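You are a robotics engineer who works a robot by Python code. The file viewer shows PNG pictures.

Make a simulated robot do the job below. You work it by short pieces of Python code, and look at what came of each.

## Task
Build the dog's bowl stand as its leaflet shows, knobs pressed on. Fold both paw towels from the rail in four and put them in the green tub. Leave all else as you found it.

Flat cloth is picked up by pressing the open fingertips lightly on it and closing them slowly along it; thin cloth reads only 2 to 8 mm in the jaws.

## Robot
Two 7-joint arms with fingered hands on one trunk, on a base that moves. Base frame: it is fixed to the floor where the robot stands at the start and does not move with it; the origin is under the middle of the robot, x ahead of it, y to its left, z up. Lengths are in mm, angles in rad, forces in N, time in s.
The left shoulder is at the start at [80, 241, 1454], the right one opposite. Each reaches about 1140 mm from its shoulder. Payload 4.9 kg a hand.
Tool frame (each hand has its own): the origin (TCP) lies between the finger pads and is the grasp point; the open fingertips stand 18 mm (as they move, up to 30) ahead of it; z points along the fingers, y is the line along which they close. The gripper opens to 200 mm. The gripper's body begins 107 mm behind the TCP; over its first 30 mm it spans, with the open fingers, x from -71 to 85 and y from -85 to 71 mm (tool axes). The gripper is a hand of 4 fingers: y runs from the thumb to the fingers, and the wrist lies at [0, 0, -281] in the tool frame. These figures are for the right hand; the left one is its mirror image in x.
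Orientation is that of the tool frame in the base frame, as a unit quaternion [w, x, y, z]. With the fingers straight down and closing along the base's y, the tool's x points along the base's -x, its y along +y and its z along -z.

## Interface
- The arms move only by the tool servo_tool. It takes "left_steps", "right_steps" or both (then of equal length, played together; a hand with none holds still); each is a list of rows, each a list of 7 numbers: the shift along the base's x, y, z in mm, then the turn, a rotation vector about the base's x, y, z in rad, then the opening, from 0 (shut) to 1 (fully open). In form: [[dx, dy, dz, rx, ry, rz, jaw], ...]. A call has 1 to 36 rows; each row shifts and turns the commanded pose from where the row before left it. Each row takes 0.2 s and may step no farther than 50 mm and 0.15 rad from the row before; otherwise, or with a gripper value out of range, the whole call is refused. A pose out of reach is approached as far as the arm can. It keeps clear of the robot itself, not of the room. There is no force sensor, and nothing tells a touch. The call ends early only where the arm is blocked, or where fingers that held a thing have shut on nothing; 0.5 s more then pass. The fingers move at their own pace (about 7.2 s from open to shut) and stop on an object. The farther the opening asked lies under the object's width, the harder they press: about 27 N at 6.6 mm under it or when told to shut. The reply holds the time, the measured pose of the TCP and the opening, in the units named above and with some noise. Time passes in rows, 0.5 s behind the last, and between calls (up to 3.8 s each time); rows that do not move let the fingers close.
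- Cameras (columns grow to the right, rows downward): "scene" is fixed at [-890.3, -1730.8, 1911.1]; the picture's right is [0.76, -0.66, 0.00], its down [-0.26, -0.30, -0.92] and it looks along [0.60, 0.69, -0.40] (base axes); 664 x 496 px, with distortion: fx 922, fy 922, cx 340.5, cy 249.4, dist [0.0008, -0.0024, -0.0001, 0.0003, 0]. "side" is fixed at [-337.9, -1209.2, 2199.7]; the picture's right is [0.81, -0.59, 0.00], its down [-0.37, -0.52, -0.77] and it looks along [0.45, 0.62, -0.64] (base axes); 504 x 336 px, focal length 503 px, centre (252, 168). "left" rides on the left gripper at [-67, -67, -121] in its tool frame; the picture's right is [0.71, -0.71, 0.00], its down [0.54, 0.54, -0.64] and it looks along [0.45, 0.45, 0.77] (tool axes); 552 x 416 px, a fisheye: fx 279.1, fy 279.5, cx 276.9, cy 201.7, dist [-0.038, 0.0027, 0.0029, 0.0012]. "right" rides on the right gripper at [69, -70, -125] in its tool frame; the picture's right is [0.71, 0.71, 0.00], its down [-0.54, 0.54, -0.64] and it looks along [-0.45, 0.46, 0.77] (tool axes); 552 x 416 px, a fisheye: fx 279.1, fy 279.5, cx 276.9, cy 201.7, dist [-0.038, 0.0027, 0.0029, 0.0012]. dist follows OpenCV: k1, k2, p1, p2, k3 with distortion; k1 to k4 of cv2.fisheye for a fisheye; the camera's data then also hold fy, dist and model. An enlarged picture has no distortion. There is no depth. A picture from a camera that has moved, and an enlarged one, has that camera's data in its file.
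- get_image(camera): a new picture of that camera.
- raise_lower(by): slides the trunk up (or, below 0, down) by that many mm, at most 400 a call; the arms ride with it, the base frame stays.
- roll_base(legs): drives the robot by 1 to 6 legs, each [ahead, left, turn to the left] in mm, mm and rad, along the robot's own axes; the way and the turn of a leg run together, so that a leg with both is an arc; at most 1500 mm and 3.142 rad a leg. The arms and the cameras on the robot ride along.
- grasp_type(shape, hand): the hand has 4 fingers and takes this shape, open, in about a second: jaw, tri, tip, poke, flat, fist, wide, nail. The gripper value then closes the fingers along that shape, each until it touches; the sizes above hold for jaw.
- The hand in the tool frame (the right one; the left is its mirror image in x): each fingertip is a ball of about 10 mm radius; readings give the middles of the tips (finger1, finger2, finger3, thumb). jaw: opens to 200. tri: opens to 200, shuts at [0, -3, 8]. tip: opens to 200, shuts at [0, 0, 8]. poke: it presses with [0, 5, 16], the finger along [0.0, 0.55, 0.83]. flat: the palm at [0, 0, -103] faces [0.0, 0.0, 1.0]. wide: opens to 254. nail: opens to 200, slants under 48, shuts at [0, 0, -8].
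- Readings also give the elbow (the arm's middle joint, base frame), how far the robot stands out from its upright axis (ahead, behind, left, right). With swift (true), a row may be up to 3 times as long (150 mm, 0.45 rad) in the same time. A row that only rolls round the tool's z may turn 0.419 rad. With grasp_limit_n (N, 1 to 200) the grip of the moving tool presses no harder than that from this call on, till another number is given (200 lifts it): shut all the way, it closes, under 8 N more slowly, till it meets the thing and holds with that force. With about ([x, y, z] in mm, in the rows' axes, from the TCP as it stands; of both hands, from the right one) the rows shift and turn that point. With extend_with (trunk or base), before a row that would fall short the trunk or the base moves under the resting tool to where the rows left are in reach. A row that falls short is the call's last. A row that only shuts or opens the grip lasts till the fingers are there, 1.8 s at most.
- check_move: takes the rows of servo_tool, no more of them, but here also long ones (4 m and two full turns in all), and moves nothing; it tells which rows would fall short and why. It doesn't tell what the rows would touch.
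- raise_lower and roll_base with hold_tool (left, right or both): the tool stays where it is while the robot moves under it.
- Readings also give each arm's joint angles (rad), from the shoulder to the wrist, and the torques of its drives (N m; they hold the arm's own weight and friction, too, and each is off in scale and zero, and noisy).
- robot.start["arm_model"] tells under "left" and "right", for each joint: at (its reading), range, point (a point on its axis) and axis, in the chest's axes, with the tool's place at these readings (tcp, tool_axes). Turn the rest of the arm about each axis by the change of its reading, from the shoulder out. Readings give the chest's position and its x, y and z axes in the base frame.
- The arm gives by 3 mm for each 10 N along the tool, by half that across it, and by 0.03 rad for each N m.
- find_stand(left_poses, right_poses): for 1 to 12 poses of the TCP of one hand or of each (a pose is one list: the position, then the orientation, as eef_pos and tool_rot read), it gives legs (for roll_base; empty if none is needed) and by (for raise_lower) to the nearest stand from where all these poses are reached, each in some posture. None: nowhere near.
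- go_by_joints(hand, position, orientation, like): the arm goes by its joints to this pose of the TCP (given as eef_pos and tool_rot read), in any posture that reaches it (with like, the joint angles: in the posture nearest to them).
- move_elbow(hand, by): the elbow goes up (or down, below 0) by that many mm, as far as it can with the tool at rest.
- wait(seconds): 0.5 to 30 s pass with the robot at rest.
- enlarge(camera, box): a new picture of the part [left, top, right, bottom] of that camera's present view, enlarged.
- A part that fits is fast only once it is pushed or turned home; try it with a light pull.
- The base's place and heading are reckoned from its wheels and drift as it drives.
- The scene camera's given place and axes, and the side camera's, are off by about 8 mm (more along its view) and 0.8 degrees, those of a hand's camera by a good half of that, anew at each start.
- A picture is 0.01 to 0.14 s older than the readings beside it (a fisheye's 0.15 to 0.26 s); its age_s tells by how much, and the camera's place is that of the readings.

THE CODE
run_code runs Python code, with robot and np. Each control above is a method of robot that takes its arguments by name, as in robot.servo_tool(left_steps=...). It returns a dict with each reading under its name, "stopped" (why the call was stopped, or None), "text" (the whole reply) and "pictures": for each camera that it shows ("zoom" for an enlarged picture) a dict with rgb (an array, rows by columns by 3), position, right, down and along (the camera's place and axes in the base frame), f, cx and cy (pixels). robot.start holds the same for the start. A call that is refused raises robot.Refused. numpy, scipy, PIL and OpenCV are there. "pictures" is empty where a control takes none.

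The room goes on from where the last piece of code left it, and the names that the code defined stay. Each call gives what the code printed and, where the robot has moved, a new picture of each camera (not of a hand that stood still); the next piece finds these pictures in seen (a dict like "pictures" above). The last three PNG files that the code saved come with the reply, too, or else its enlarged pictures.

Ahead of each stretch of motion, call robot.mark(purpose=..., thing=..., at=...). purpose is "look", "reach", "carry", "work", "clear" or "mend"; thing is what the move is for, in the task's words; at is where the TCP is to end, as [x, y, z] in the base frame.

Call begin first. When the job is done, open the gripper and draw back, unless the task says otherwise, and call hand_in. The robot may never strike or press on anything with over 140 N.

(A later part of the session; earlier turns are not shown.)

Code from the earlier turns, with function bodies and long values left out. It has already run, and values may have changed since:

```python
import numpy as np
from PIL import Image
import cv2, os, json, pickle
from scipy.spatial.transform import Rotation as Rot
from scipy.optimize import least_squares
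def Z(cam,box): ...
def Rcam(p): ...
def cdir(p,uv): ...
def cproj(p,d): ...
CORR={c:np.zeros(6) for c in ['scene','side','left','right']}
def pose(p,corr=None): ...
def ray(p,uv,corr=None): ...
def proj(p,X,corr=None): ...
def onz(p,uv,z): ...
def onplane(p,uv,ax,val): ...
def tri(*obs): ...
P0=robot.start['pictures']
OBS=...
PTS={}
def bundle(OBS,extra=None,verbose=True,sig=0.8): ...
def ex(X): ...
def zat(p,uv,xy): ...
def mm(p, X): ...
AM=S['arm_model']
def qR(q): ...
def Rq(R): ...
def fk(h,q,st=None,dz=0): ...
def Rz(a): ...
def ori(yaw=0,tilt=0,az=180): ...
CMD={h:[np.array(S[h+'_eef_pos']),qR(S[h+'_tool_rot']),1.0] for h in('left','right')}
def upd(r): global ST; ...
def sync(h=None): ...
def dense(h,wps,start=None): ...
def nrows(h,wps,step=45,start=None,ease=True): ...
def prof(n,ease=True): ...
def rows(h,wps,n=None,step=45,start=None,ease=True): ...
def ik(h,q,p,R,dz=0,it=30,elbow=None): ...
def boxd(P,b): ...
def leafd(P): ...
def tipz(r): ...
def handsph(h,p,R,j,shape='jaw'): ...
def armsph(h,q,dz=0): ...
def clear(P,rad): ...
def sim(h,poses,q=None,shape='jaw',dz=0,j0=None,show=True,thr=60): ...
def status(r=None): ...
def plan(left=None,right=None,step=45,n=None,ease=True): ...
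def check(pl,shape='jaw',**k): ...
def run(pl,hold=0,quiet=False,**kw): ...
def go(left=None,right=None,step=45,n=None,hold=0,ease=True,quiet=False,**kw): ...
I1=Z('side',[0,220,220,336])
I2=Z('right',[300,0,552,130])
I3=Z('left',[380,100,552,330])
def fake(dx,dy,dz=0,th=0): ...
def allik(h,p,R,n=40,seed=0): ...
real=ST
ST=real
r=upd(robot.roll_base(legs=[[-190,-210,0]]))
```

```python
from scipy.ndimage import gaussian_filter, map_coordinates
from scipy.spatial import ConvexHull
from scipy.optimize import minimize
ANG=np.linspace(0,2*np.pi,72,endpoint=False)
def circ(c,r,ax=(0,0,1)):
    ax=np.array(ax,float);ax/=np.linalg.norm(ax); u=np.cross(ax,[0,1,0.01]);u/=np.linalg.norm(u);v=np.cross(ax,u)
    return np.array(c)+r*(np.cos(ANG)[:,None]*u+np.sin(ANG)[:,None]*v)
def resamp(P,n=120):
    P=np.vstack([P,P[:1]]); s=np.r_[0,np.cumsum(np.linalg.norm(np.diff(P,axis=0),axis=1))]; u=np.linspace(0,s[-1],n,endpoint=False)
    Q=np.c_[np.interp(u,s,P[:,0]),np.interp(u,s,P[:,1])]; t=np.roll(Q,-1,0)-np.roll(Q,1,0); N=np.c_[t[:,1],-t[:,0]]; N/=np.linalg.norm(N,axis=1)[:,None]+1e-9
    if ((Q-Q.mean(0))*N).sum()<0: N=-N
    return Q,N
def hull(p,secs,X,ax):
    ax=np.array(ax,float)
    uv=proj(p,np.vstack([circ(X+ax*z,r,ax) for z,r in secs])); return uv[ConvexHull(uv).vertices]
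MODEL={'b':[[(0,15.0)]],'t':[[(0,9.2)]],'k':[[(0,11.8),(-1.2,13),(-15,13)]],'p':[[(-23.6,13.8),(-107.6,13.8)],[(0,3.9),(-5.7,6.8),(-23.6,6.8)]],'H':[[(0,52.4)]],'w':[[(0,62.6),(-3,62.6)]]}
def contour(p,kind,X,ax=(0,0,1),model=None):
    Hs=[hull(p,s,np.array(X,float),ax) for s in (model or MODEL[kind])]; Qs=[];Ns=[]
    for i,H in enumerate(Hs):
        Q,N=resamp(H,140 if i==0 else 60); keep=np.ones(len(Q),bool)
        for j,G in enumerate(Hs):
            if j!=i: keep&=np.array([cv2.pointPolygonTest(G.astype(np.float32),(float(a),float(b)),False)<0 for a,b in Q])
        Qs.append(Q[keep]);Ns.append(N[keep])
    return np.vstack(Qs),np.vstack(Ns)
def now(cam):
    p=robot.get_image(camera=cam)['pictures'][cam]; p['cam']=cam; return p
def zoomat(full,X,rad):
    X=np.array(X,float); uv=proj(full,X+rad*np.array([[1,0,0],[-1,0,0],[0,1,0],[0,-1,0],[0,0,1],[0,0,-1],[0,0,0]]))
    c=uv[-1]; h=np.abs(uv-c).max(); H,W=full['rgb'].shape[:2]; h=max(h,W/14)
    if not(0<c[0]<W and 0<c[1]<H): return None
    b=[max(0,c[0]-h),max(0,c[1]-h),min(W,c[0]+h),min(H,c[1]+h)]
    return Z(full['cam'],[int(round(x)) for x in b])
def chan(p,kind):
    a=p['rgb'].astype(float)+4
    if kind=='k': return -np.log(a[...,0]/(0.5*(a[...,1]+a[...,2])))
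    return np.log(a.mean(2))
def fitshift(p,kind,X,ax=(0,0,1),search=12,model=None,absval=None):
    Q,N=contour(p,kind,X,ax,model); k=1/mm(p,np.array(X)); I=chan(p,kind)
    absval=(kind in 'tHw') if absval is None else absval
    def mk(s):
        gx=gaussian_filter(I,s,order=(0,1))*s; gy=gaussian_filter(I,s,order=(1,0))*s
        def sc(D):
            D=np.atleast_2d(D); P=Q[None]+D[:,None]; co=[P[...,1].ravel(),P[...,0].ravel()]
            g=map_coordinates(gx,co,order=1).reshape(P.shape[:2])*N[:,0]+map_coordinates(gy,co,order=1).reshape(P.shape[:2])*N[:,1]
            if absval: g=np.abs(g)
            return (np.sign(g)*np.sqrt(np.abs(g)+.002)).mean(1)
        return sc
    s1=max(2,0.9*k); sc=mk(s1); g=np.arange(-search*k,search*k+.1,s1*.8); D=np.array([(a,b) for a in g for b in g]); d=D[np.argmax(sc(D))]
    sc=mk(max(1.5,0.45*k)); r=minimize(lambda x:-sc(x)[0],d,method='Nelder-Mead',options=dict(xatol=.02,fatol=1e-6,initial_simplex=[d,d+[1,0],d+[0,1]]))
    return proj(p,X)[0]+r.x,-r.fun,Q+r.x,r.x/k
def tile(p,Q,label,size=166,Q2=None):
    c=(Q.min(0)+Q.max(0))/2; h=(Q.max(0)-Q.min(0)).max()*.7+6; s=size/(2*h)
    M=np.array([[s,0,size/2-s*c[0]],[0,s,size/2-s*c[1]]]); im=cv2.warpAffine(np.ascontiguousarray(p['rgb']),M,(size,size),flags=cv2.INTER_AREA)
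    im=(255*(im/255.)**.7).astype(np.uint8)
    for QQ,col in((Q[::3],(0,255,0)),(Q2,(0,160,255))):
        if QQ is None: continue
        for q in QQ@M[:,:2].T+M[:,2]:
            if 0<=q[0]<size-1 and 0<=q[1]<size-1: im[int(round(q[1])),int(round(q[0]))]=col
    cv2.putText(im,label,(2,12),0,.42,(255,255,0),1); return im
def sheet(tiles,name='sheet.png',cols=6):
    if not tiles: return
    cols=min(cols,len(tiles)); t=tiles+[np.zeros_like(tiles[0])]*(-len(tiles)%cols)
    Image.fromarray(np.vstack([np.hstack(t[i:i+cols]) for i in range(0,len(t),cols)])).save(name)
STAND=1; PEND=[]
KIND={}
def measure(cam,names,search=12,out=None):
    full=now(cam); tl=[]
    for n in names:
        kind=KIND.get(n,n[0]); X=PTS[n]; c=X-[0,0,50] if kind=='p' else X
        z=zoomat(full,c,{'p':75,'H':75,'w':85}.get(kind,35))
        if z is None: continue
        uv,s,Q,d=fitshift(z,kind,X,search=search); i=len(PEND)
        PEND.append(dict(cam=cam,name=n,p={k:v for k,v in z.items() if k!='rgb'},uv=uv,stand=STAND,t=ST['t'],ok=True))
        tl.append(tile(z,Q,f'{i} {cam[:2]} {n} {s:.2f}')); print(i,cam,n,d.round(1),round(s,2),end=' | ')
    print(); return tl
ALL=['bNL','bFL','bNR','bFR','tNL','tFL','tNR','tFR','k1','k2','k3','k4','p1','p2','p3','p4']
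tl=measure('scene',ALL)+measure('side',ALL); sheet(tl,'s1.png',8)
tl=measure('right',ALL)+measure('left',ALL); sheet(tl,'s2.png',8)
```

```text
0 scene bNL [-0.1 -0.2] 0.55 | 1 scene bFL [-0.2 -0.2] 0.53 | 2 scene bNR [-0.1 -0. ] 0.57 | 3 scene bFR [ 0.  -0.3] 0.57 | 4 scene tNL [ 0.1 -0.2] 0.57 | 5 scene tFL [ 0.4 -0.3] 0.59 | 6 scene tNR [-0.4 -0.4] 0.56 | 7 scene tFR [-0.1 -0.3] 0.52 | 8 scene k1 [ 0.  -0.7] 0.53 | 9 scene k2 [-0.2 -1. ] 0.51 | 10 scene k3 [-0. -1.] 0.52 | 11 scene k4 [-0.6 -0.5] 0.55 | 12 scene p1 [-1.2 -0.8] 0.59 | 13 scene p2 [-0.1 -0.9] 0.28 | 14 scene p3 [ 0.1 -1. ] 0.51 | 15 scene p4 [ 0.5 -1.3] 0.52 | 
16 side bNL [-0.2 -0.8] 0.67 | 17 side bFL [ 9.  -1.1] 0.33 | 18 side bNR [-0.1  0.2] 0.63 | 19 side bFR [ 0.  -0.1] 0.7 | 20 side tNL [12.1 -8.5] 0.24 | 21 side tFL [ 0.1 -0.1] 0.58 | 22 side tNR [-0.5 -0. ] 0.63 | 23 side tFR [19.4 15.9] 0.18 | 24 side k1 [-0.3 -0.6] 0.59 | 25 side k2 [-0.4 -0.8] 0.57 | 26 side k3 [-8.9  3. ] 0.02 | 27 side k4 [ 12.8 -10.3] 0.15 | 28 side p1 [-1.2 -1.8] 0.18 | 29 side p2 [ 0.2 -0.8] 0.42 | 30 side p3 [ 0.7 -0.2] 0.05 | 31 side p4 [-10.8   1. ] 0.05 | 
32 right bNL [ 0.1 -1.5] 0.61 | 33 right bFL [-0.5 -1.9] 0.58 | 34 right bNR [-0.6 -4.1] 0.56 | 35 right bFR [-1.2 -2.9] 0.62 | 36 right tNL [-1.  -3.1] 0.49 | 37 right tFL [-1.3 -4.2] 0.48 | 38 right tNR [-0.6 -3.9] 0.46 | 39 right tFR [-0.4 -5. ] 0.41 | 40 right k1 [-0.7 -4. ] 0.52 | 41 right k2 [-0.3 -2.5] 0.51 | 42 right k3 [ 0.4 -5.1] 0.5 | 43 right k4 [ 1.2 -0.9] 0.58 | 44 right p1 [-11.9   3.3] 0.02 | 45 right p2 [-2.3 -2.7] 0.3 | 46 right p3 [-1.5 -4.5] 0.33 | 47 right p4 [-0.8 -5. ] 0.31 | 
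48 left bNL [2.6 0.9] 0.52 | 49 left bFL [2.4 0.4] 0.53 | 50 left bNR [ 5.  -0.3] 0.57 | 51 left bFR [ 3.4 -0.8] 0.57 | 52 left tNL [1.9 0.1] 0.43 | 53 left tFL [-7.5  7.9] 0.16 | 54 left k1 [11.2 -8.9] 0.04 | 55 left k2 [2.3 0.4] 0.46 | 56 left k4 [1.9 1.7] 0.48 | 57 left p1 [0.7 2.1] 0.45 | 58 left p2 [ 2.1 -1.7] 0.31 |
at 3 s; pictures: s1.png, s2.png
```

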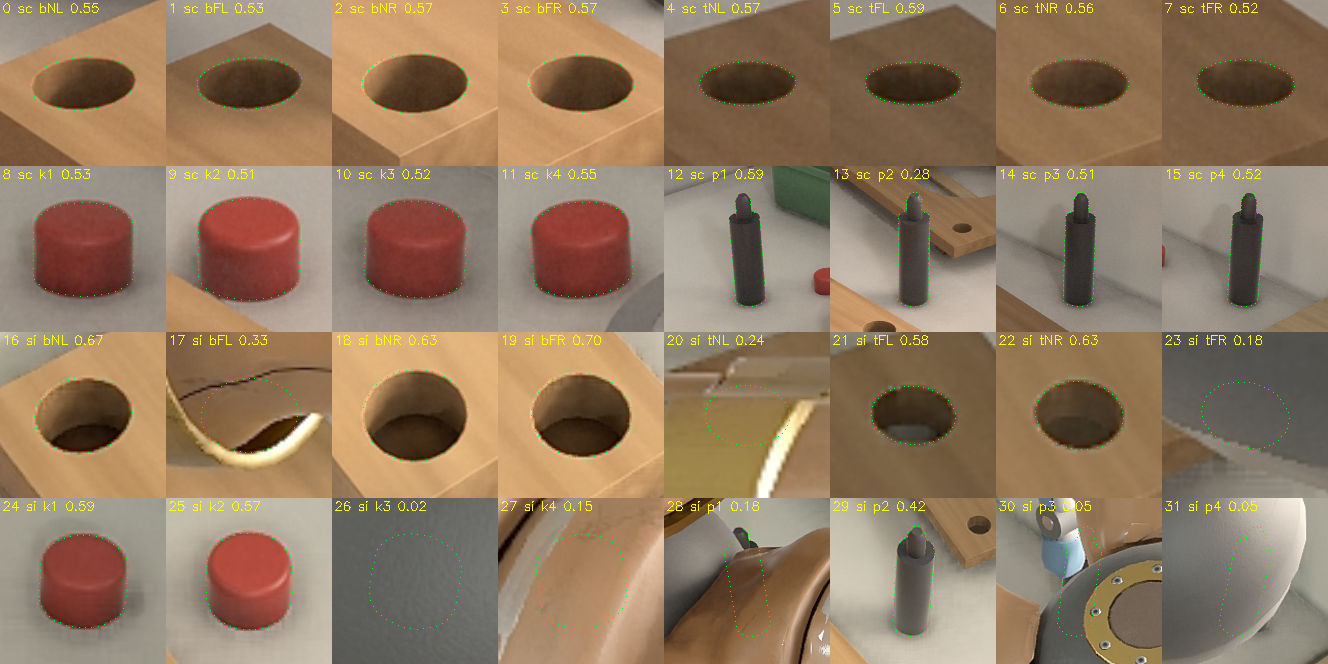

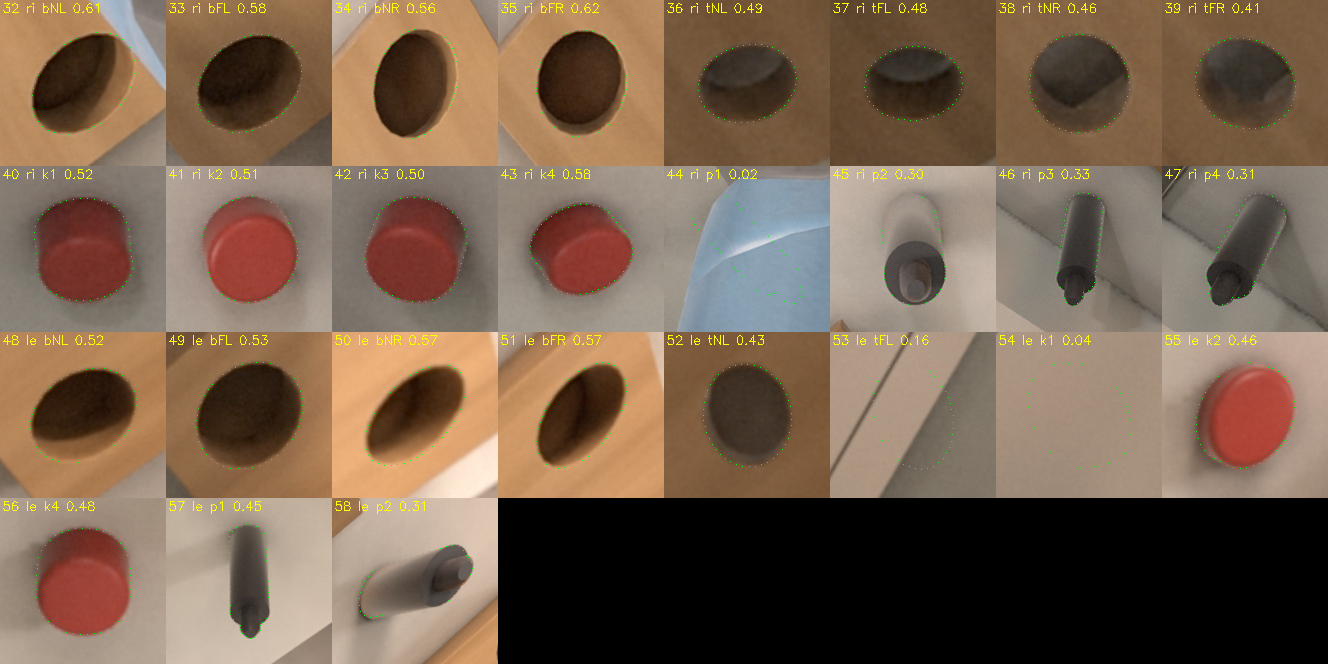

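```python
def drop(*ids):
    for i in ids: PEND[i]['ok']=False
drop(17,20,23,26,27,28,30,31,44,53,54)
OLD=[]
for n,obs in OBS.items():
    for p,uv in obs:
        if p['cam'] in('left','right') or n in('tcNL','bcFL','bcNL') or (p['cam']=='side' and n in('bFL','tNL','tFR','k3','k4','p1','p3','p4')):
            OLD.append(dict(cam=p['cam'],name=n,p={k:v for k,v in p.items() if k!='rgb'},uv=np.array(uv,float),stand=0,t=0,ok=True,sig=0.9))
PRI={'scene':np.array([9,9,14,.014,.014,.014]),'side':np.array([9,9,14,.014,.014,.014]),'left':np.array([3.5,3.5,5,.007,.007,.007]),'right':np.array([3.5,3.5,5,.007,.007,.007])}
CAMS=list(PRI); STP=np.array([5,5,1,.0012,.0012,.005]); SHP=np.array([.5,.5,.5,.0015,.0015,.0015])
GROUPS=[['bNL','bFL','bNR','bFR','bcFL','bcNL'],['tNL','tFL','tNR','tFR','tcNL'],['k1','k2','k3','k4'],['p1','p2','p3','p4']]
EXTRA=[]; STT={}; SHOT={}
def BA(show=None,cur=None):
    cur=STAND if cur is None else cur
    O=[o for o in OLD+PEND if o['ok']]; names=sorted({o['name'] for o in O}); ni={n:i for i,n in enumerate(names)}
    key=lambda o:(o['cam'],o['t'],o['stand'])
    shots=sorted({key(o) for o in O if o['cam'] in('left','right')}); si={s:i for i,s in enumerate(shots)}
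    stands=sorted({s[2] for s in shots}-{cur}); ti={s:i for i,s in enumerate(stands)}
    ci=np.array([CAMS.index(o['cam']) for o in O]); pi=np.array([ni[o['name']] for o in O])
    sh=np.array([si.get(key(o),-1) for o in O]); st=np.array([ti.get(o['stand'],-1) if o['cam'] in('left','right') else -1 for o in O])
    po=[pose({**o['p']},np.zeros(6)) for o in O]; o0=np.array([p[0] for p in po]); R0=np.array([p[1] for p in po]); d=np.array([cdir(o['p'],o['uv']) for o in O])
    e1=np.cross(d,[0,1,0.]);e1/=np.linalg.norm(e1,axis=1)[:,None];e2=np.cross(d,e1)
    dist=np.array([np.linalg.norm(PTS[o['name']]-a) for o,a in zip(O,o0)])
    sg=np.array([o.get('sig',{'p':.5,'k':.35}.get(KIND.get(o['name'],o['name'][0]),.2)) for o in O]); sg=np.hypot(sg,np.where(sh>=0,dist*.0003,0))
    ns,nt=len(shots),len(stands); n0=24+6*ns+6*nt; PR=np.array([PRI[c] for c in CAMS])
    def res(x,det=False):
        C=x[:24].reshape(4,6)*PR; Sx=np.vstack([x[24:24+6*ns].reshape(-1,6)*SHP,np.zeros(6)]); Tx=np.vstack([x[24+6*ns:n0].reshape(-1,6)*STP,np.zeros(6)]); X=x[n0:].reshape(-1,3)
        P=X[pi]-[0,0,800]; P=P+np.cross(Tx[st,3:],P)+Tx[st,:3]+[0,0,800]
        v=np.einsum('ni,nij->nj',P-o0,R0); c=C[ci]+Sx[sh]; v=Rot.from_rotvec(-c[:,3:]).apply(v-c[:,:3]); v/=np.linalg.norm(v,axis=1)[:,None]
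        e=np.c_[(v*e1).sum(1),(v*e2).sum(1)]*dist[:,None]
        if det: return e
        D=dict(zip(names,X)); ex=[]
        for g in GROUPS:
            zs=np.array([D[n][2] for n in g if n in D])
            if len(zs): ex+=list((zs-zs.mean())/0.4)
        for f in EXTRA: ex+=list(f(D))
        return np.r_[x[:n0],(e/sg[:,None]).ravel(),ex,((X-X0)/30).ravel()]
    X0=np.array([PTS[n] for n in names])
    x0=np.r_[np.concatenate([CORR[c]/PRI[c] for c in CAMS]),np.zeros(6*ns+6*nt),X0.ravel()]
    s=least_squares(res,x0,loss='soft_l1',f_scale=2.5,x_scale='jac')
    sd=np.sqrt(np.diag(np.linalg.pinv(s.jac.T@s.jac))); e=np.linalg.norm(res(s.x,True),axis=1)
    for i,c in enumerate(CAMS): CORR[c]=s.x[6*i:6*i+6]*PRI[c]
    for k,i in si.items(): SHOT[k]=s.x[24+6*i:30+6*i]*SHP
    for n,i in ni.items():
        PTS[n]=s.x[n0+3*i:n0+3*i+3]
        if show is None or n in show: print(n,PTS[n].round(1),sd[n0+3*i:n0+3*i+3].round(1),'max',e[pi==i].max().round(1))
    for i,c in enumerate(CAMS): print(c,CORR[c][:3].round(1),(CORR[c][3:]*1000).round(1),'sd',(sd[6*i:6*i+3]*PRI[c][:3]).round(1),(sd[6*i+3:6*i+6]*PRI[c][3:]*1000).round(1))
    print('stands',{k:(s.x[24+6*ns+6*i:30+6*ns+6*i]*STP*[1,1,1,1e3,1e3,1e3]).round(1).tolist() for k,i in ti.items()},'shot rms',np.sqrt(np.mean(s.x[24:24+6*ns]**2)).round(2))
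    bad=[(PEND.index(o) if False else (o['cam'],o['name'],o['t']),round(v,1)) for o,v,g in zip(O,e,sg) if v>3.5*g]
    print('rms',np.sqrt(np.mean(e**2)).round(2),'outliers',bad)
BA()
```

```text
bFL [ 297.5 -125.6  788.1] [3.1 3.  3.9] max 0.6
bFR [ 298.8 -434.6  788.1] [2.8 2.8 3.9] max 0.1
bNL [ 161.8 -125.9  788.4] [3.2 3.  3.9] max 0.6
bNR [ 163.  -435.   788.4] [3.  2.8 3.9] max 0.1
bcFL [ 323.6 -102.   788.1] [3.2 3.1 3.9] max 0.9
bcNL [ 134.7 -102.   788.1] [3.3 3.2 3.9] max 1.0
k1 [706.6  51.  773.5] [3.8 3.7 4. ] max 0.2
k2 [ 371.2 -242.9  773.7] [2.9 2.8 4. ] max 0.6
k3 [ 733.1 -335.3  773.5] [3.5 3.2 4. ] max 0.3
k4 [269.8 131.5 773.6] [3.5 3.7 4. ] max 1.8
p1 [204.3 160.6 866.2] [3.6 3.7 3.7] max 3.1
p2 [ 388.9 -382.5  866.1] [2.8 2.8 3.7] max 0.5
p3 [ 743.5 -205.9  866.2] [3.6 3.3 3.7] max 0.3
p4 [ 741.4 -440.   866.2] [3.4 3.2 3.7] max 0.6
tFL [654.5 -75.4 789.6] [3.5 3.4 4. ] max 0.9
tFR [ 606.5 -380.6  789.7] [3.1 3.  3.9] max 0.7
tNL [520.8 -54.1 789.6] [3.3 3.3 4. ] max 1.4
tNR [ 472.9 -359.2  789.7] [2.9 2.8 3.9] max 0.3
tcNL [499.3 -24.9 789.5] [3.3 3.4 4. ] max 0.8
scene [-2.3 11.1  3.6] [12.  -3.   9.1] sd [5.8 3.5 9.4] [1.1 2.9 1.6]
side [ 1.5 -4.6  7.9] [  2.  -10.3  -3.5] sd [4.2 3.6 7.1] [1.6 2.6 2.5]
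left [-2.7 -1.6 -9.4] [ 1.8 -3.4 -9.9] sd [2.9 2.8 3.4] [2.7 3.3 3.1]
right [ 5.  -2.8 -3.2] [ 3.5  3.2 -3.6] sd [2.8 2.6 3.2] [2.2 2.6 3. ]
stands {0: [-0.4, 1.7, -0.6, -0.7, -0.3, 1.4]} shot rms 0.35
rms 0.58 outliers []
at 3 s; pictures: none, as the robot has not moved
```

```python
def swivel(h,q,dz=0):
    pts=fk(h,q,dz=dz)[2]; s,e,w=pts[1],pts[3],pts[5]; a=(w-s)/np.linalg.norm(w-s); dn=np.array([0,0,-1.]);dn-=a*(a@dn);dn/=np.linalg.norm(dn); lf=np.cross(a,dn)
    return np.degrees(np.arctan2((e-s)@lf,(e-s)@dn))
def jpath(h,q0,q1,dz=0,n=21):
    q0,q1=np.array(q0),np.array(q1); P=[];mh={};ma={};E=[]
    for t in np.linspace(0,1,n):
        q=q0+(q1-q0)*t; p,R,pts=fk(h,q,dz=dz); P.append(p);E.append(pts[3])
        for m,c in((mh,clear(*handsph(h,p,R,1))),(ma,clear(*armsph(h,q,dz)))):
            for k,v in c.items(): m[k]=min(m.get(k,1e9),round(v))
    P=np.array(P); u=(P[-1]-P[0]); L=np.linalg.norm(u); u/=L; t=np.clip((P-P[0])@u,0,L); dev=np.linalg.norm(P-P[0]-t[:,None]*u,axis=1).max()
    return round(dev),{k:v for k,v in mh.items() if v<100},{k:v for k,v in ma.items() if v<100},P,np.array(E)
real=ST; ST=fake(0,0,150); q0=np.array(real['left_joint angles'])
print('swivel now',swivel('left',q0))
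for yaw in (45,-45):
    print('yaw',yaw)
    for q in sorted(allik('left',(204,161,980),ori(yaw),50),key=lambda q:swivel('left',q)):
        lo,hi=np.array(AM['left']['range']).T
        if q[5]>0: continue
        print('  ',round(swivel('left',q)),q.round(2),fk('left',q)[2][3].round(),'margin',np.minimum(q-lo,hi-q).min().round(2),jpath('left',q0,q)[:3])
ST=real
```

```text
swivel now -85.68791630064607
yaw 45
   -105 [-0.59  1.35  2.38  2.17 -0.86 -1.1   0.5 ] [ 267. -185. 1475.] margin 0.19 (87, {'rail': 77, 'leaflet': 95}, {})
   -101 [-0.63  1.31  2.35  2.17 -0.85 -1.14  0.55] [ 254. -196. 1459.] margin 0.21 (84, {'shelf': 96, 'rail': 78, 'leaflet': 95}, {})
   -97 [-0.67  1.27  2.33  2.17 -0.84 -1.19  0.59] [ 241. -206. 1443.] margin 0.24 (82, {'shelf': 91, 'rail': 78, 'leaflet': 94}, {})
   -84 [-0.81  1.11  2.26  2.17 -0.79 -1.35  0.75] [ 185. -232. 1383.] margin 0.31 (79, {'shelf': 78, 'rail': 78, 'leaflet': 92}, {})
   -44 [ 1.87 -0.64 -0.95  2.17 -0.51 -1.74  1.24] [  -1. -197. 1231.] margin 0.0 (546, {'wally': -110, 'rail': -64}, {'wally': 29, 'rail': 28})
   -39 [ 1.79 -0.58 -0.93  2.17 -0.47 -1.77  1.31] [ -24. -182. 1216.] margin 0.07 (537, {'wally': -109, 'rail': -80}, {'wally': 39, 'rail': 38})
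   -28 [ 1.58 -0.45 -0.85  2.17 -0.34 -1.84  1.48] [ -74. -140. 1189.] margin 0.16 (511, {'wally': -108, 'rail': -77}, {'wally': 65, 'rail': 62})
   -23 [-1.69  0.39  2.36  2.17 -0.29 -1.87  1.56] [ -94. -117. 1180.] margin 0.14 (203, {'shelf': 94, 'rail': 78}, {})
   -23 [-1.7   0.39  2.37  2.17 -0.28 -1.87  1.56] [ -95. -117. 1179.] margin 0.14 (204, {'shelf': 94, 'rail': 78}, {})
   -21 [ 1.4  -0.37 -0.75  2.17 -0.26 -1.88  1.59] [-102. -109. 1177.] margin 0.13 (487, {'wally': -106, 'rail': -56}, {'wally': 85, 'rail': 79})
   -17 [ 1.28 -0.34 -0.67  2.17 -0.22 -1.89  1.65] [-115.  -91. 1171.] margin 0.12 (471, {'wally': -102, 'rail': -45}, {'wally': 97, 'rail': 87})
   11 [-0.18 -0.29  0.48  2.17  0.14 -1.91  2.12] [-192.   65. 1165.] margin 0.1 (222, {'wally': 96, 'rail': 6}, {})
   34 [-0.86 -0.52  0.9   2.17  0.41 -1.81  2.48] [-210.  201. 1202.] margin 0.2 (153, {'shelf': 35, 'rail': 78, 'leaflet': 54}, {})
   64 [ 1.87  0.88 -2.19  2.17  0.68 -1.56  2.89] [-169.  353. 1300.] margin 0.0 (658, {'wallx': 83, 'wally': 13, 'rail': -34}, {'wally': -28, 'rail': 77})
   69 [ 1.81  0.94 -2.2   2.17  0.71 -1.51  2.96] [-155.  374. 1320.] margin 0.05 (667, {'wallx': 78, 'wally': 36, 'rail': -31}, {'wally': -36, 'rail': 75})
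   71 [ 1.79  0.96 -2.21  2.17  0.72 -1.49  2.98] [-149.  381. 1329.] margin 0.02 (672, {'wallx': 77, 'wally': 40, 'rail': -31}, {'wally': -41, 'rail': 74})
   73 [ 1.77  0.98 -2.22  2.17  0.73 -1.47  3.  ] [-144.  388. 1336.] margin 0.0 (675, {'wallx': 76, 'wally': 43, 'rail': -25}, {'wally': -44, 'rail': 74})
yaw -45
   -129 [-0.31  1.57  2.57  2.17 -0.86 -0.81 -1.37] [ 327.  -85. 1568.] margin 0.0 (116, {'shelf': 90, 'rail': 55, 'leaflet': 88}, {})
   -127 [-0.33  1.56  2.55  2.17 -0.86 -0.82 -1.35] [ 324.  -92. 1563.] margin 0.01 (114, {'shelf': 89, 'rail': 57, 'leaflet': 88}, {})
   -93 [-0.72  1.22  2.3   2.17 -0.83 -1.24 -0.93] [ 223. -217. 1422.] margin 0.26 (80, {'shelf': 74, 'rail': 78, 'leaflet': 90}, {})
   -40 [ 1.81 -0.59 -0.94  2.17 -0.48 -1.76 -0.28] [ -19. -186. 1220.] margin 0.06 (539, {'wally': -110, 'rail': -80}, {'wally': 37, 'rail': 35})
   -36 [-1.41  0.54  2.23  2.17 -0.43 -1.8  -0.21] [ -40. -170. 1207.] margin 0.21 (154, {'shelf': 91, 'rail': 78}, {})
   -34 [ 1.7  -0.52 -0.9   2.17 -0.41 -1.81 -0.18] [ -48. -164. 1203.] margin 0.17 (525, {'wally': -108, 'rail': -78}, {'wally': 51, 'rail': 52})
   -23 [-1.68  0.4   2.36  2.17 -0.29 -1.87 -0.02] [ -93. -119. 1180.] margin 0.14 (202, {'shelf': 99, 'rail': 78}, {})
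   -22 [ 1.45 -0.39 -0.78  2.17 -0.28 -1.87 -0.01] [ -95. -117. 1179.] margin 0.14 (494, {'wally': -108, 'rail': -61}, {'wally': 80, 'rail': 74})
   -20 [ 1.38 -0.37 -0.74  2.17 -0.26 -1.88  0.03] [-104. -106. 1176.] margin 0.13 (485, {'wally': -104, 'rail': -54}, {'wally': 87, 'rail': 80})
   3 [ 0.23 -0.25  0.15  2.17  0.04 -1.92  0.42] [-176.   19. 1161.] margin 0.09 (295, {'wally': 13, 'rail': -33}, {})
   15 [-0.34 -0.32  0.6   2.17  0.19 -1.9   0.61] [-198.   88. 1168.] margin 0.11 (197, {'rail': 25}, {})
   71 [ 1.79  0.96 -2.21  2.17  0.72 -1.49  1.41] [-150.  381. 1328.] margin 0.08 (671, {'wallx': 71, 'wally': 33, 'rail': -23}, {'wally': -40, 'rail': 74})
   129 [ 1.15  1.57 -2.56  2.17  0.86 -0.81  2.1 ] [  98.  427. 1568.] margin 0.0 (824, {'shelf': 66, 'rail': 78, 'leaflet': 57}, {'wally': -65})
   129 [ 1.15  1.57 -2.57  2.17  0.86 -0.81  2.11] [  99.  427. 1568.] margin 0.0 (825, {'shelf': 66, 'rail': 78, 'leaflet': 57}, {'wally': -65})
   129 [ 1.15  1.57 -2.57  2.17  0.86 -0.81  2.11] [  99.  427. 1568.] margin 0.0 (825, {'shelf': 66, 'rail': 78, 'leaflet': 57}, {'wally': -65})
   129 [ 1.15  1.57 -2.57  2.17  0.86 -0.81  2.11] [  99.  427. 1568.] margin 0.0 (825, {'shelf': 66, 'rail': 78, 'leaflet': 57}, {'wally': -65})
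at 3 s; pictures: none, as the robot has not moved
```

```python
pl=plan(left=[((330,60,1130),ori(-25),.3),((204,160,960),ori(-45),.3)],right=[((370,-410,1150),ori(25),.3),((389,-382,960),ori(45),.3)])
check(pl)
def chk(h,wps,**k):
    p,R,j=CMD[h]; rw=[]
    for w in wps:
        R2=w[1] if len(w)>1 and w[1] is not None else R
        rw.append([*map(float,np.array(w[0])-p),*map(float,Rot.from_matrix(R2@R.T).as_rotvec()),j]); p=np.array(w[0]);R=R2
    t=robot.check_move(**{h+'_steps':rw},**k)['text']; print(h,'\n'.join(l for l in t.split('\n') if 'fingertips' not in l))
chk('left',[((204,160,960),ori(-45)),((204,160,840),),((204,160,940),),((297,-125,940),),((297,-125,845),)])
chk('left',[((204,160,960),ori(-45)),((204,160,840),),((204,160,940),),((162,-125,940),),((162,-125,845),)])
chk('right',[((389,-382,960),ori(45)),((389,-382,840),),((389,-382,930),),((162,-125,930),),((162,-125,845),)])
```

```text
left 12 rows; ikerr 0.0 q [-0.88  1.11  2.01  2.39 -0.95 -1.64 -0.8 ] elbow [ 172. -250. 1239.] 
  hand {} arm {}
right 12 rows; ikerr 0.0 q [ 0.84  1.32 -1.89  1.99  1.2  -1.4  -1.13] elbow [ 210. -746. 1328.] 
  hand {} arm {}
every row is in reach
left fingertips at the last pose, as now bent (base frame): [[281.0, 84.0, 952.0], [281.0, 240.0, 952.0], [125.0, 240.0, 952.0], [125.0, 84.0, 952.0]]
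right fingertips at the last pose, as now bent (base frame): [[311.0, -457.0, 953.0], [311.0, -303.0, 952.0], [465.0, -303.0, 953.0], [466.0, -458.0, 953.0]]
left every row is in reach
left every row is in reach
right every row is in reach
at 3 s; pictures: scene, side
```

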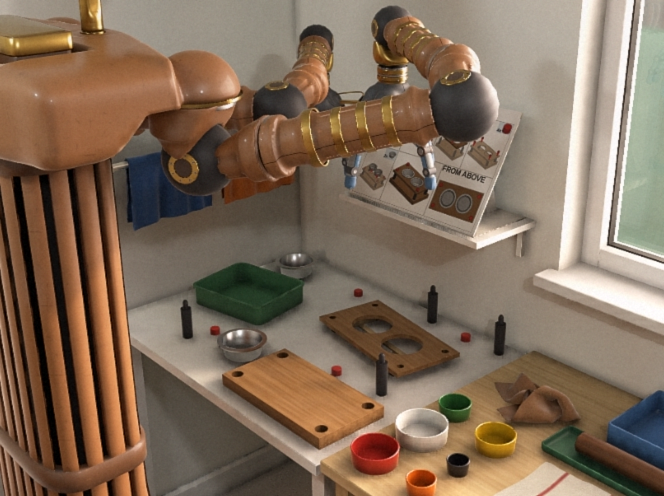

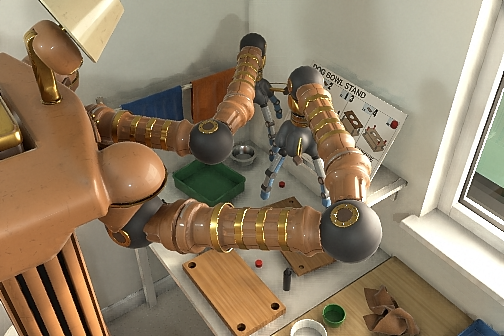

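```python
robot.mark(purpose='reach',thing='two posts of the bowl stand',at=[389,-382,840])
r=go(left=[((300,90,1100),ori(-30),.3)],right=[((375,-405,1110),ori(30),.3)],n=11)
print(r['left_fingertips'],r['right_fingertips'])
tl=measure('right',ALL)+measure('left',ALL); sheet(tl,'s2.png',8)
```

```text
t 5.9 stopped: None
left [299.1, 92.2, 1099.8] err [-0.9  2.2 -0.2] [ 0.    -0.     0.004] w 60.5 elbow [183.0, -305.0, 1376.0] q [-0.96  1.4   1.69  2.35 -1.37 -1.61 -0.35]
right [375.0, -403.4, 1111.7] err [0.  1.6 1.7] [-0.002 -0.001 -0.004] w 60.5 elbow [202.0, -778.0, 1432.0] q [ 0.91  1.53 -1.69  2.16  1.47 -1.49 -0.84]
chest [-178.8, -212.7, 1454.1] base [-187.3, -206.8, 0.005]
[[-39.7, 0.2, 7.8], [0.7, 38.8, 8.0], [38.9, -0.2, 7.3], [0.1, -40.1, 8.1]] [[39.4, 0.1, 8.2], [-0.4, 38.7, 8.4], [-38.4, -0.1, 7.7], [-0.4, -40.1, 7.8]]
59 right bNL [-2.4 -5.5] 0.06 | 60 right bFL [ 1.2 -1.6] 0.52 | 61 right bNR [ 1.8 -3. ] 0.56 | 62 right bFR [ 1.  -2.6] 0.53 | 63 right tNL [ 0.8 -1.7] 0.4 | 64 right tFL [ 0.5 -1.9] 0.41 | 65 right tNR [ 0.4 -1.9] 0.45 | 66 right tFR [ 0.1 -1.6] 0.41 | 67 right k1 [-10.5  13. ] 0.05 | 68 right k2 [ 1.  -1.9] 0.5 | 69 right k3 [3.1 2.4] 0.1 | 70 right k4 [ 1.5 -1.7] 0.53 | 71 right p1 [ 2.2 -0.5] 0.29 | 72 right p2 [ 0.5 -2.1] 0.25 | 73 right p3 [  1.5 -10.6] 0.06 | 74 right p4 [ 0.5 -0.6] 0.32 | 
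75 left k1 [-0.5  4.6] 0.49 | 76 left k4 [-2.9  2.7] 0.45 | 77 left p1 [-1.1 10.7] 0.18 |
at 6 s; pictures: scene, right, left, side, s2.png
```

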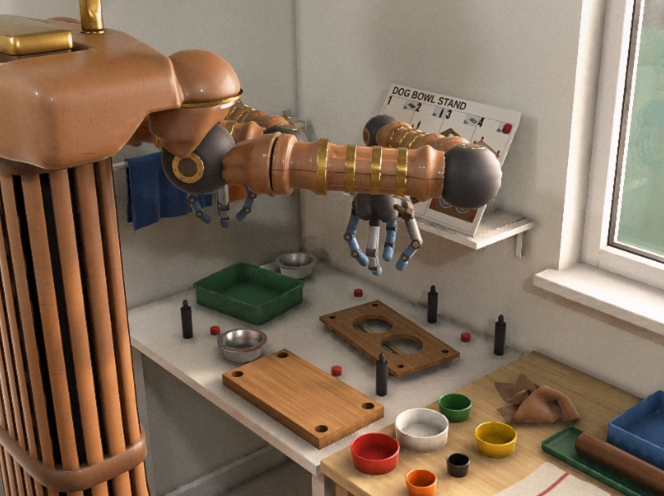

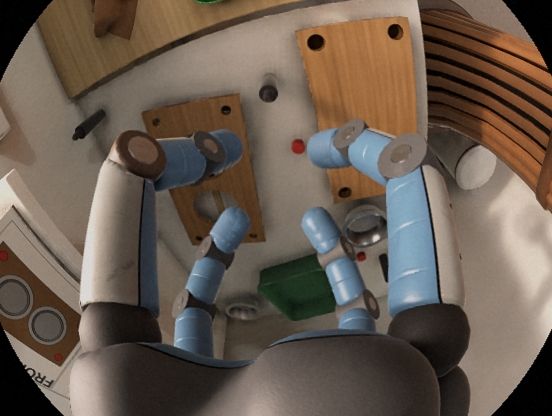

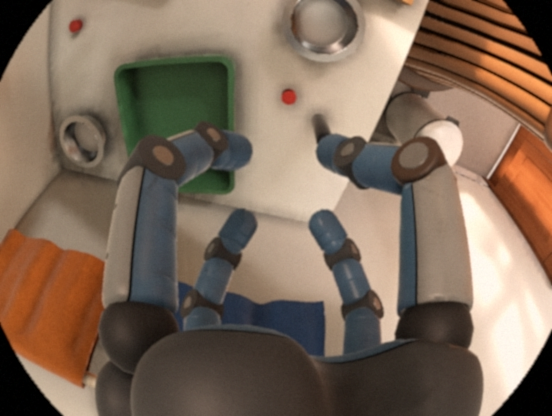

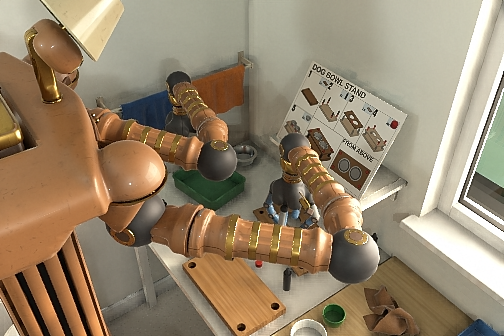

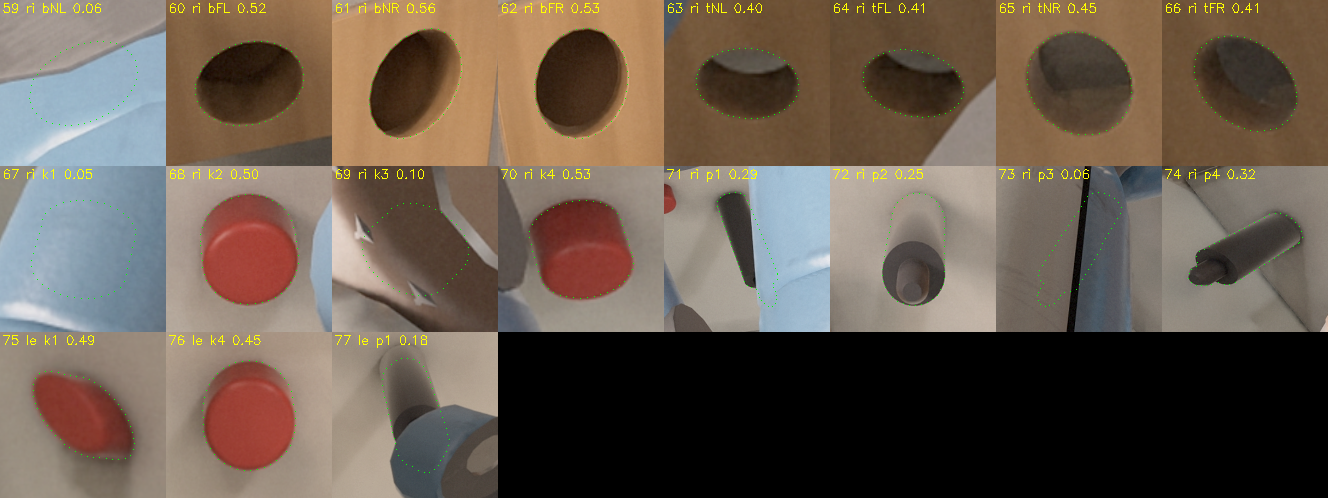

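```python
drop(59,67,69,71,73,77)
for i in range(5):
    g=robot.get_image(camera='right'); p=g['pictures']['right']; print(g.get('t'),g.get('right_eef_pos'),g.get('right_tool_rot'),p['position'],p['along'],p['right'])
print(g['text'])
print(ST['right_eef_pos'],np.array(ST['right_eef_pos'])+qR(ST['right_tool_rot'])@[69,-70,-125],ST['pictures']['right']['position'],seen['right']['position'],ST['chest axes'])
K1=Z('scene',[325,170,445,290])
```

```text
None None None [ 349.3 -498.7 1237.5] [ 0.169  0.618 -0.767] [-0.965  0.262 -0.002]
None None None [ 349.3 -498.7 1237.5] [ 0.169  0.618 -0.767] [-0.965  0.262 -0.002]
None None None [ 349.3 -498.7 1237.5] [ 0.169  0.618 -0.767] [-0.965  0.262 -0.002]
None None None [ 349.3 -498.7 1237.5] [ 0.169  0.618 -0.767] [-0.965  0.262 -0.002]
None None None [ 349.3 -498.7 1237.5] [ 0.169  0.618 -0.767] [-0.965  0.262 -0.002]
taken
Traceback (most recent call last):
  File "code26", line 6, in <module>
    print(ST['right_eef_pos'],np.array(ST['right_eef_pos'])+qR(ST['right_tool_rot'])@[69,-70,-125],ST['pictures']['right']['position'],seen['right']['position'],ST['chest axes'])
                                                                                                   ~~~~~~~~~~~~~~^^^^^^^^^
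KeyError: 'right'
at 6 s; pictures: none, as the robot has not moved
```

```python
print(ST['right_eef_pos'],np.array(ST['right_eef_pos'])+qR(ST['right_tool_rot'])@[69,-70,-125],seen['right']['position'],ST['chest axes'])
print(open('now.json').read()[:1500])
K1=Z('scene',[325,170,445,290])
BA()
```

```text
[375.0, -403.4, 1111.7] [ 349.842 -498.191 1236.871] [ 349.3 -498.7 1237.5] [[1.0, -0.0005, -0.0042], [0.0005, 1.0, 0.0017], [0.0042, -0.0017, 1.0]]
{"scene": "pics/141_scene", "right": "pics/141_right", "left": "pics/141_left", "side": "pics/141_side"}
bFL [ 301.5 -127.4  789.2] [1.4 1.5 3.2] max 0.5
bFR [ 301.8 -436.5  789.1] [1.5 1.6 3.1] max 0.2
bNL [ 165.8 -127.4  789.3] [1.4 1.6 3.2] max 0.4
bNR [ 166.1 -436.6  789.3] [1.5 1.7 3.1] max 0.1
bcFL [ 327.7 -103.8  789.1] [1.5 1.6 3.2] max 0.9
bcNL [ 138.8 -103.4  789.1] [1.6 1.8 3.2] max 1.1
k1 [711.4  48.5 774.6] [1.8 1.7 3.2] max 0.3
k2 [ 374.8 -244.9  774.7] [1.4 1.5 3.2] max 0.5
k3 [ 736.8 -338.2  774.6] [1.8 1.8 3.2] max 0.3
k4 [274.5 129.9 774.6] [1.5 1.6 3.2] max 1.9
p1 [209.1 159.1 867.2] [1.7 1.7 3.1] max 3.3
p2 [ 392.1 -384.7  867.2] [1.4 1.6 3.1] max 0.4
p3 [ 747.6 -208.7  867.2] [1.9 1.7 3.1] max 0.4
p4 [ 745.  -442.6  867.2] [1.9 1.8 3.1] max 0.8
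tFL [658.9 -78.1 790.6] [1.6 1.6 3.2] max 0.9
tFR [ 609.9 -383.2  790.8] [1.6 1.6 3.2] max 0.7
tNL [525.1 -56.5 790.8] [1.5 1.5 3.2] max 1.3
tNR [ 476.3 -361.5  790.8] [1.4 1.6 3.2] max 0.3
tcNL [503.6 -27.2 790.6] [1.6 1.6 3.2] max 0.8
scene [-4.  10.9  3.6] [12.5 -0.3  9.9] sd [4.9 3.3 5.5] [1.  2.2 1.3]
side [ 1.6 -4.2  7.2] [ 2.9 -7.8 -2.1] sd [3.5 3.3 4.6] [1.4 2.  2. ]
left [ -3.5  -4.  -13.4] [ 3.1 -5.6 -7.9] sd [1.7 2.2 2.6] [2.3 2.2 2.4]
right [ 2.1 -2.5 -3.8] [ 1.9  0.4 -1.8] sd [1.5 2.1 2.7] [1.6 1.9 2.3]
stands {0: [-0.7, 2.0, -1.0, -0.7, -0.3, 0.8]} shot rms 0.35
rms 0.56 outliers [(('right', 'p1', 0), np.float64(3.3))]
at 6 s; pictures: 147_zoom.png
```

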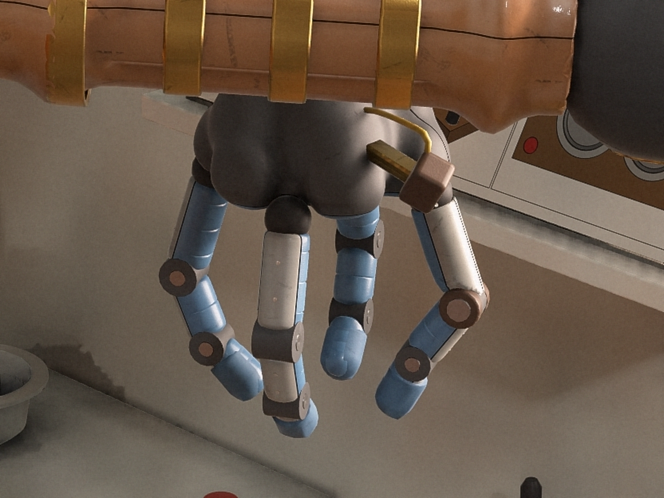

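```python
R=qR(ST['right_tool_rot']); p=np.array(ST['right_eef_pos'])
def toolpt(P,uv,ax):
    o,d=ray(P,uv); o=R.T@(o-p); d=R.T@d; return (o-d*o[ax]/d[ax]).round(1)
print([toolpt(K1,uv,0) for uv in [(208,170),(182,276),(210,349),(243,381),(435,192),(464,305),(415,364),(395,398)]])
r=go(left=[((209,159,925),ori(-45),.3)],right=[((392,-384.7,925),ori(45),.3)],n=8)
tl=measure('right',ALL)+measure('left',ALL); sheet(tl,'s2.png',8)
```

```text
[array([   0. ,   62. , -104.7]), array([  0. ,  76.7, -44.1]), array([ 0. , 61.4, -4.6]), array([ 0. , 43.2, 11.3]), array([   0. ,  -58.9, -106.2]), array([  0. , -75.3, -46.4]), array([  0. , -50. , -10.4]), array([  0. , -39.6,  10.1])]
t 8.0 stopped: None
left [208.0, 161.9, 924.9] err [-1.   2.9 -0.1] [0.001 0.002 0.008] w 60.5 elbow [175.9, -249.0, 1242.0] q [-0.87  1.12  2.08  2.33 -0.9  -1.55 -0.79]
right [391.3, -382.6, 926.6] err [-0.7  2.1  1.6] [ 0.002  0.001 -0.006] w 60.5 elbow [217.0, -740.0, 1333.0] q [ 0.82  1.34 -1.97  1.95  1.19 -1.3  -1.12]
chest [-178.8, -212.1, 1453.5] base [-187.3, -206.8, 0.005]
78 right bNL [12.8  6.4] 0.07 | 79 right bFL [ 10.9 -13.2] 0.1 | 80 right bNR [-0.4 -1. ] 0.48 | 81 right bFR [ 0.3 -1. ] 0.44 | 82 right tNL [-11.4  13.1] 0.21 | 83 right tFL [0.2 9.7] 0.22 | 84 right tNR [ 1.  -0.9] 0.37 | 85 right tFR [ 1. -1.] 0.43 | 86 right k1 [-12.2  -6.1] 0.1 | 87 right k2 [ 0.5 -1.3] 0.52 | 88 right k3 [ 1.1 -0.9] 0.48 | 89 right k4 [ 0.5 -1.2] 0.32 | 90 right p1 [ 6.7 -2.1] 0.07 | 91 right p2 [ 0.8 -1.6] 0.29 | 92 right p3 [ 1.4 -1.1] 0.4 | 93 right p4 [ 1.4 -0.6] 0.49 | 
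94 left k4 [0.2 0.2] 0.48 | 95 left p1 [-0.4  0.1] 0.34 |
at 8 s; pictures: scene, right, left, side, s2.png
```

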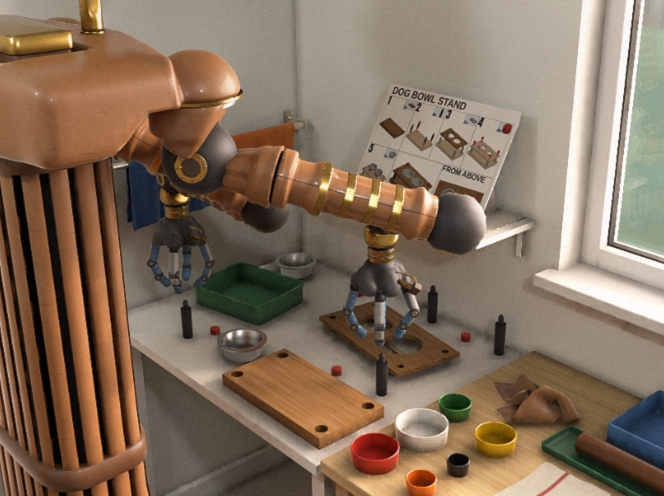

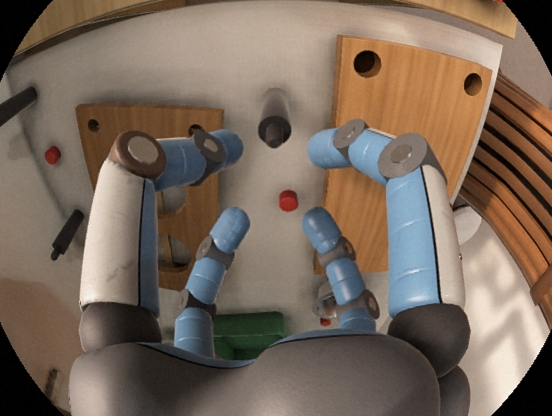

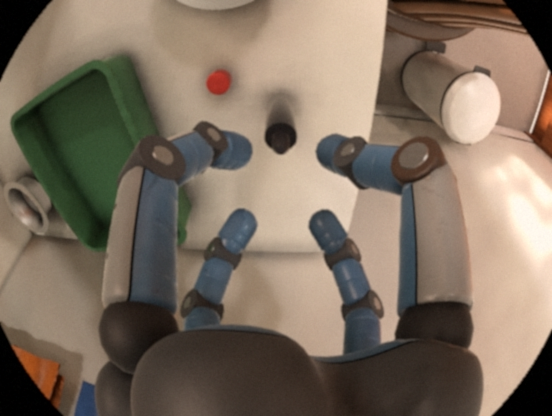

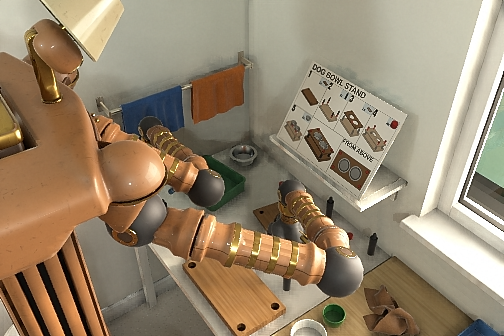

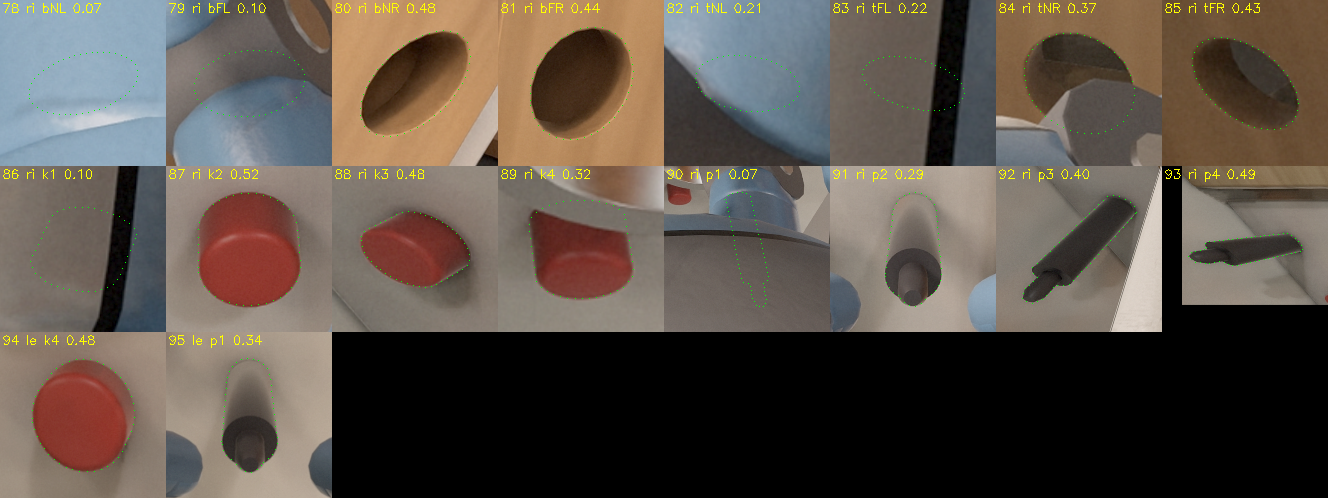

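```python
drop(78,79,82,83,86,89,90)
for o in OLD:
    if o['name']=='p1' and o['cam']=='right': o['ok']=False
BA()
sync()
TW1=Z('side',[85,40,265,160]); TW1s=TW1
K2=Z('right',[190,80,370,270]); K3=Z('left',[190,80,370,270])
def overlay(p,curves,name,col=(0,255,0)):
    im=np.ascontiguousarray(p['rgb']).copy()
    for Q in curves:
        for q in np.atleast_2d(Q):
            if np.isfinite(q).all() and abs(q).max()<1e4: cv2.circle(im,(int(round(q[0])),int(round(q[1]))),1,col,-1)
    Image.fromarray(im).save(name); return im
def ballc(p,X,r):
    o,_=pose(p); return proj(p,circ(X,r,X-o))[::3]
def tips(h): return np.array(ST[h+'_fingertips'])@qR(ST[h+'_tool_rot']).T+ST[h+'_eef_pos']
overlay(K2,[ballc(K2,X,10) for X in tips('right')],'a.png'); overlay(K3,[ballc(K3,X,10) for X in tips('left')],'b.png'); Image.fromarray(TW1['rgb']).save('c.png')
```

```text
bFL [ 301.5 -128.4  788.4] [1.  1.  3.1] max 0.4
bFR [ 301.8 -438.2  788.4] [1.2 1.2 3. ] max 0.2
bNL [ 165.4 -128.4  788.6] [1.  1.1 3.1] max 0.6
bNR [ 165.7 -438.3  788.5] [1.2 1.3 3. ] max 0.2
bcFL [ 327.7 -104.9  788.3] [1.2 1.2 3.1] max 0.8
bcNL [ 138.4 -104.6  788.3] [1.2 1.4 3.1] max 0.9
k1 [712.4  48.  773.9] [1.4 1.2 3.1] max 0.2
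k2 [ 375.  -246.2  773.9] [1.  1.  3.1] max 0.6
k3 [ 737.9 -339.6  773.8] [1.5 1.3 3.1] max 0.2
k4 [274.3 129.6 773.8] [1.1 1.  3.1] max 2.0
p1 [208.9 159.1 866.7] [1.1 1.1 3.1] max 0.7
p2 [ 392.3 -386.4  866.6] [1.1 1.1 3. ] max 0.4
p3 [ 748.7 -209.7  866.7] [1.5 1.3 3.1] max 0.4
p4 [ 746.2 -444.2  866.7] [1.5 1.3 3.1] max 0.8
tFL [659.8 -78.9 789.9] [1.3 1.1 3.1] max 1.0
tFR [ 610.8 -384.7  790. ] [1.3 1.2 3.1] max 0.7
tNL [525.6 -57.2 790. ] [1.1 1.  3.1] max 1.4
tNR [ 476.7 -363.   790.1] [1.1 1.1 3.1] max 0.4
tcNL [504.  -27.9 789.8] [1.2 1.1 3.1] max 0.7
scene [-2.7 11.4 -2.6] [12.6 -0.5  9.8] sd [4.2 3.3 3.8] [1.  1.8 1.1]
side [ 2.5 -3.7  2.4] [ 3.  -7.8 -2.3] sd [3.2 3.2 3.5] [1.4 1.7 1.7]
left [ -3.2  -4.3 -14.6] [ 3.  -5.4 -7.8] sd [1.2 2.1 2.6] [2.1 1.8 2.1]
right [ 1.1 -3.  -5.5] [ 2.   0.6 -2. ] sd [1.2 2.  2.5] [1.5 1.6 1.9]
stands {0: [-1.2, 1.5, -0.5, -0.4, -0.2, 0.6]} shot rms 0.34
rms 0.42 outliers []
at 8 s; pictures: a.png, b.png, c.png
```

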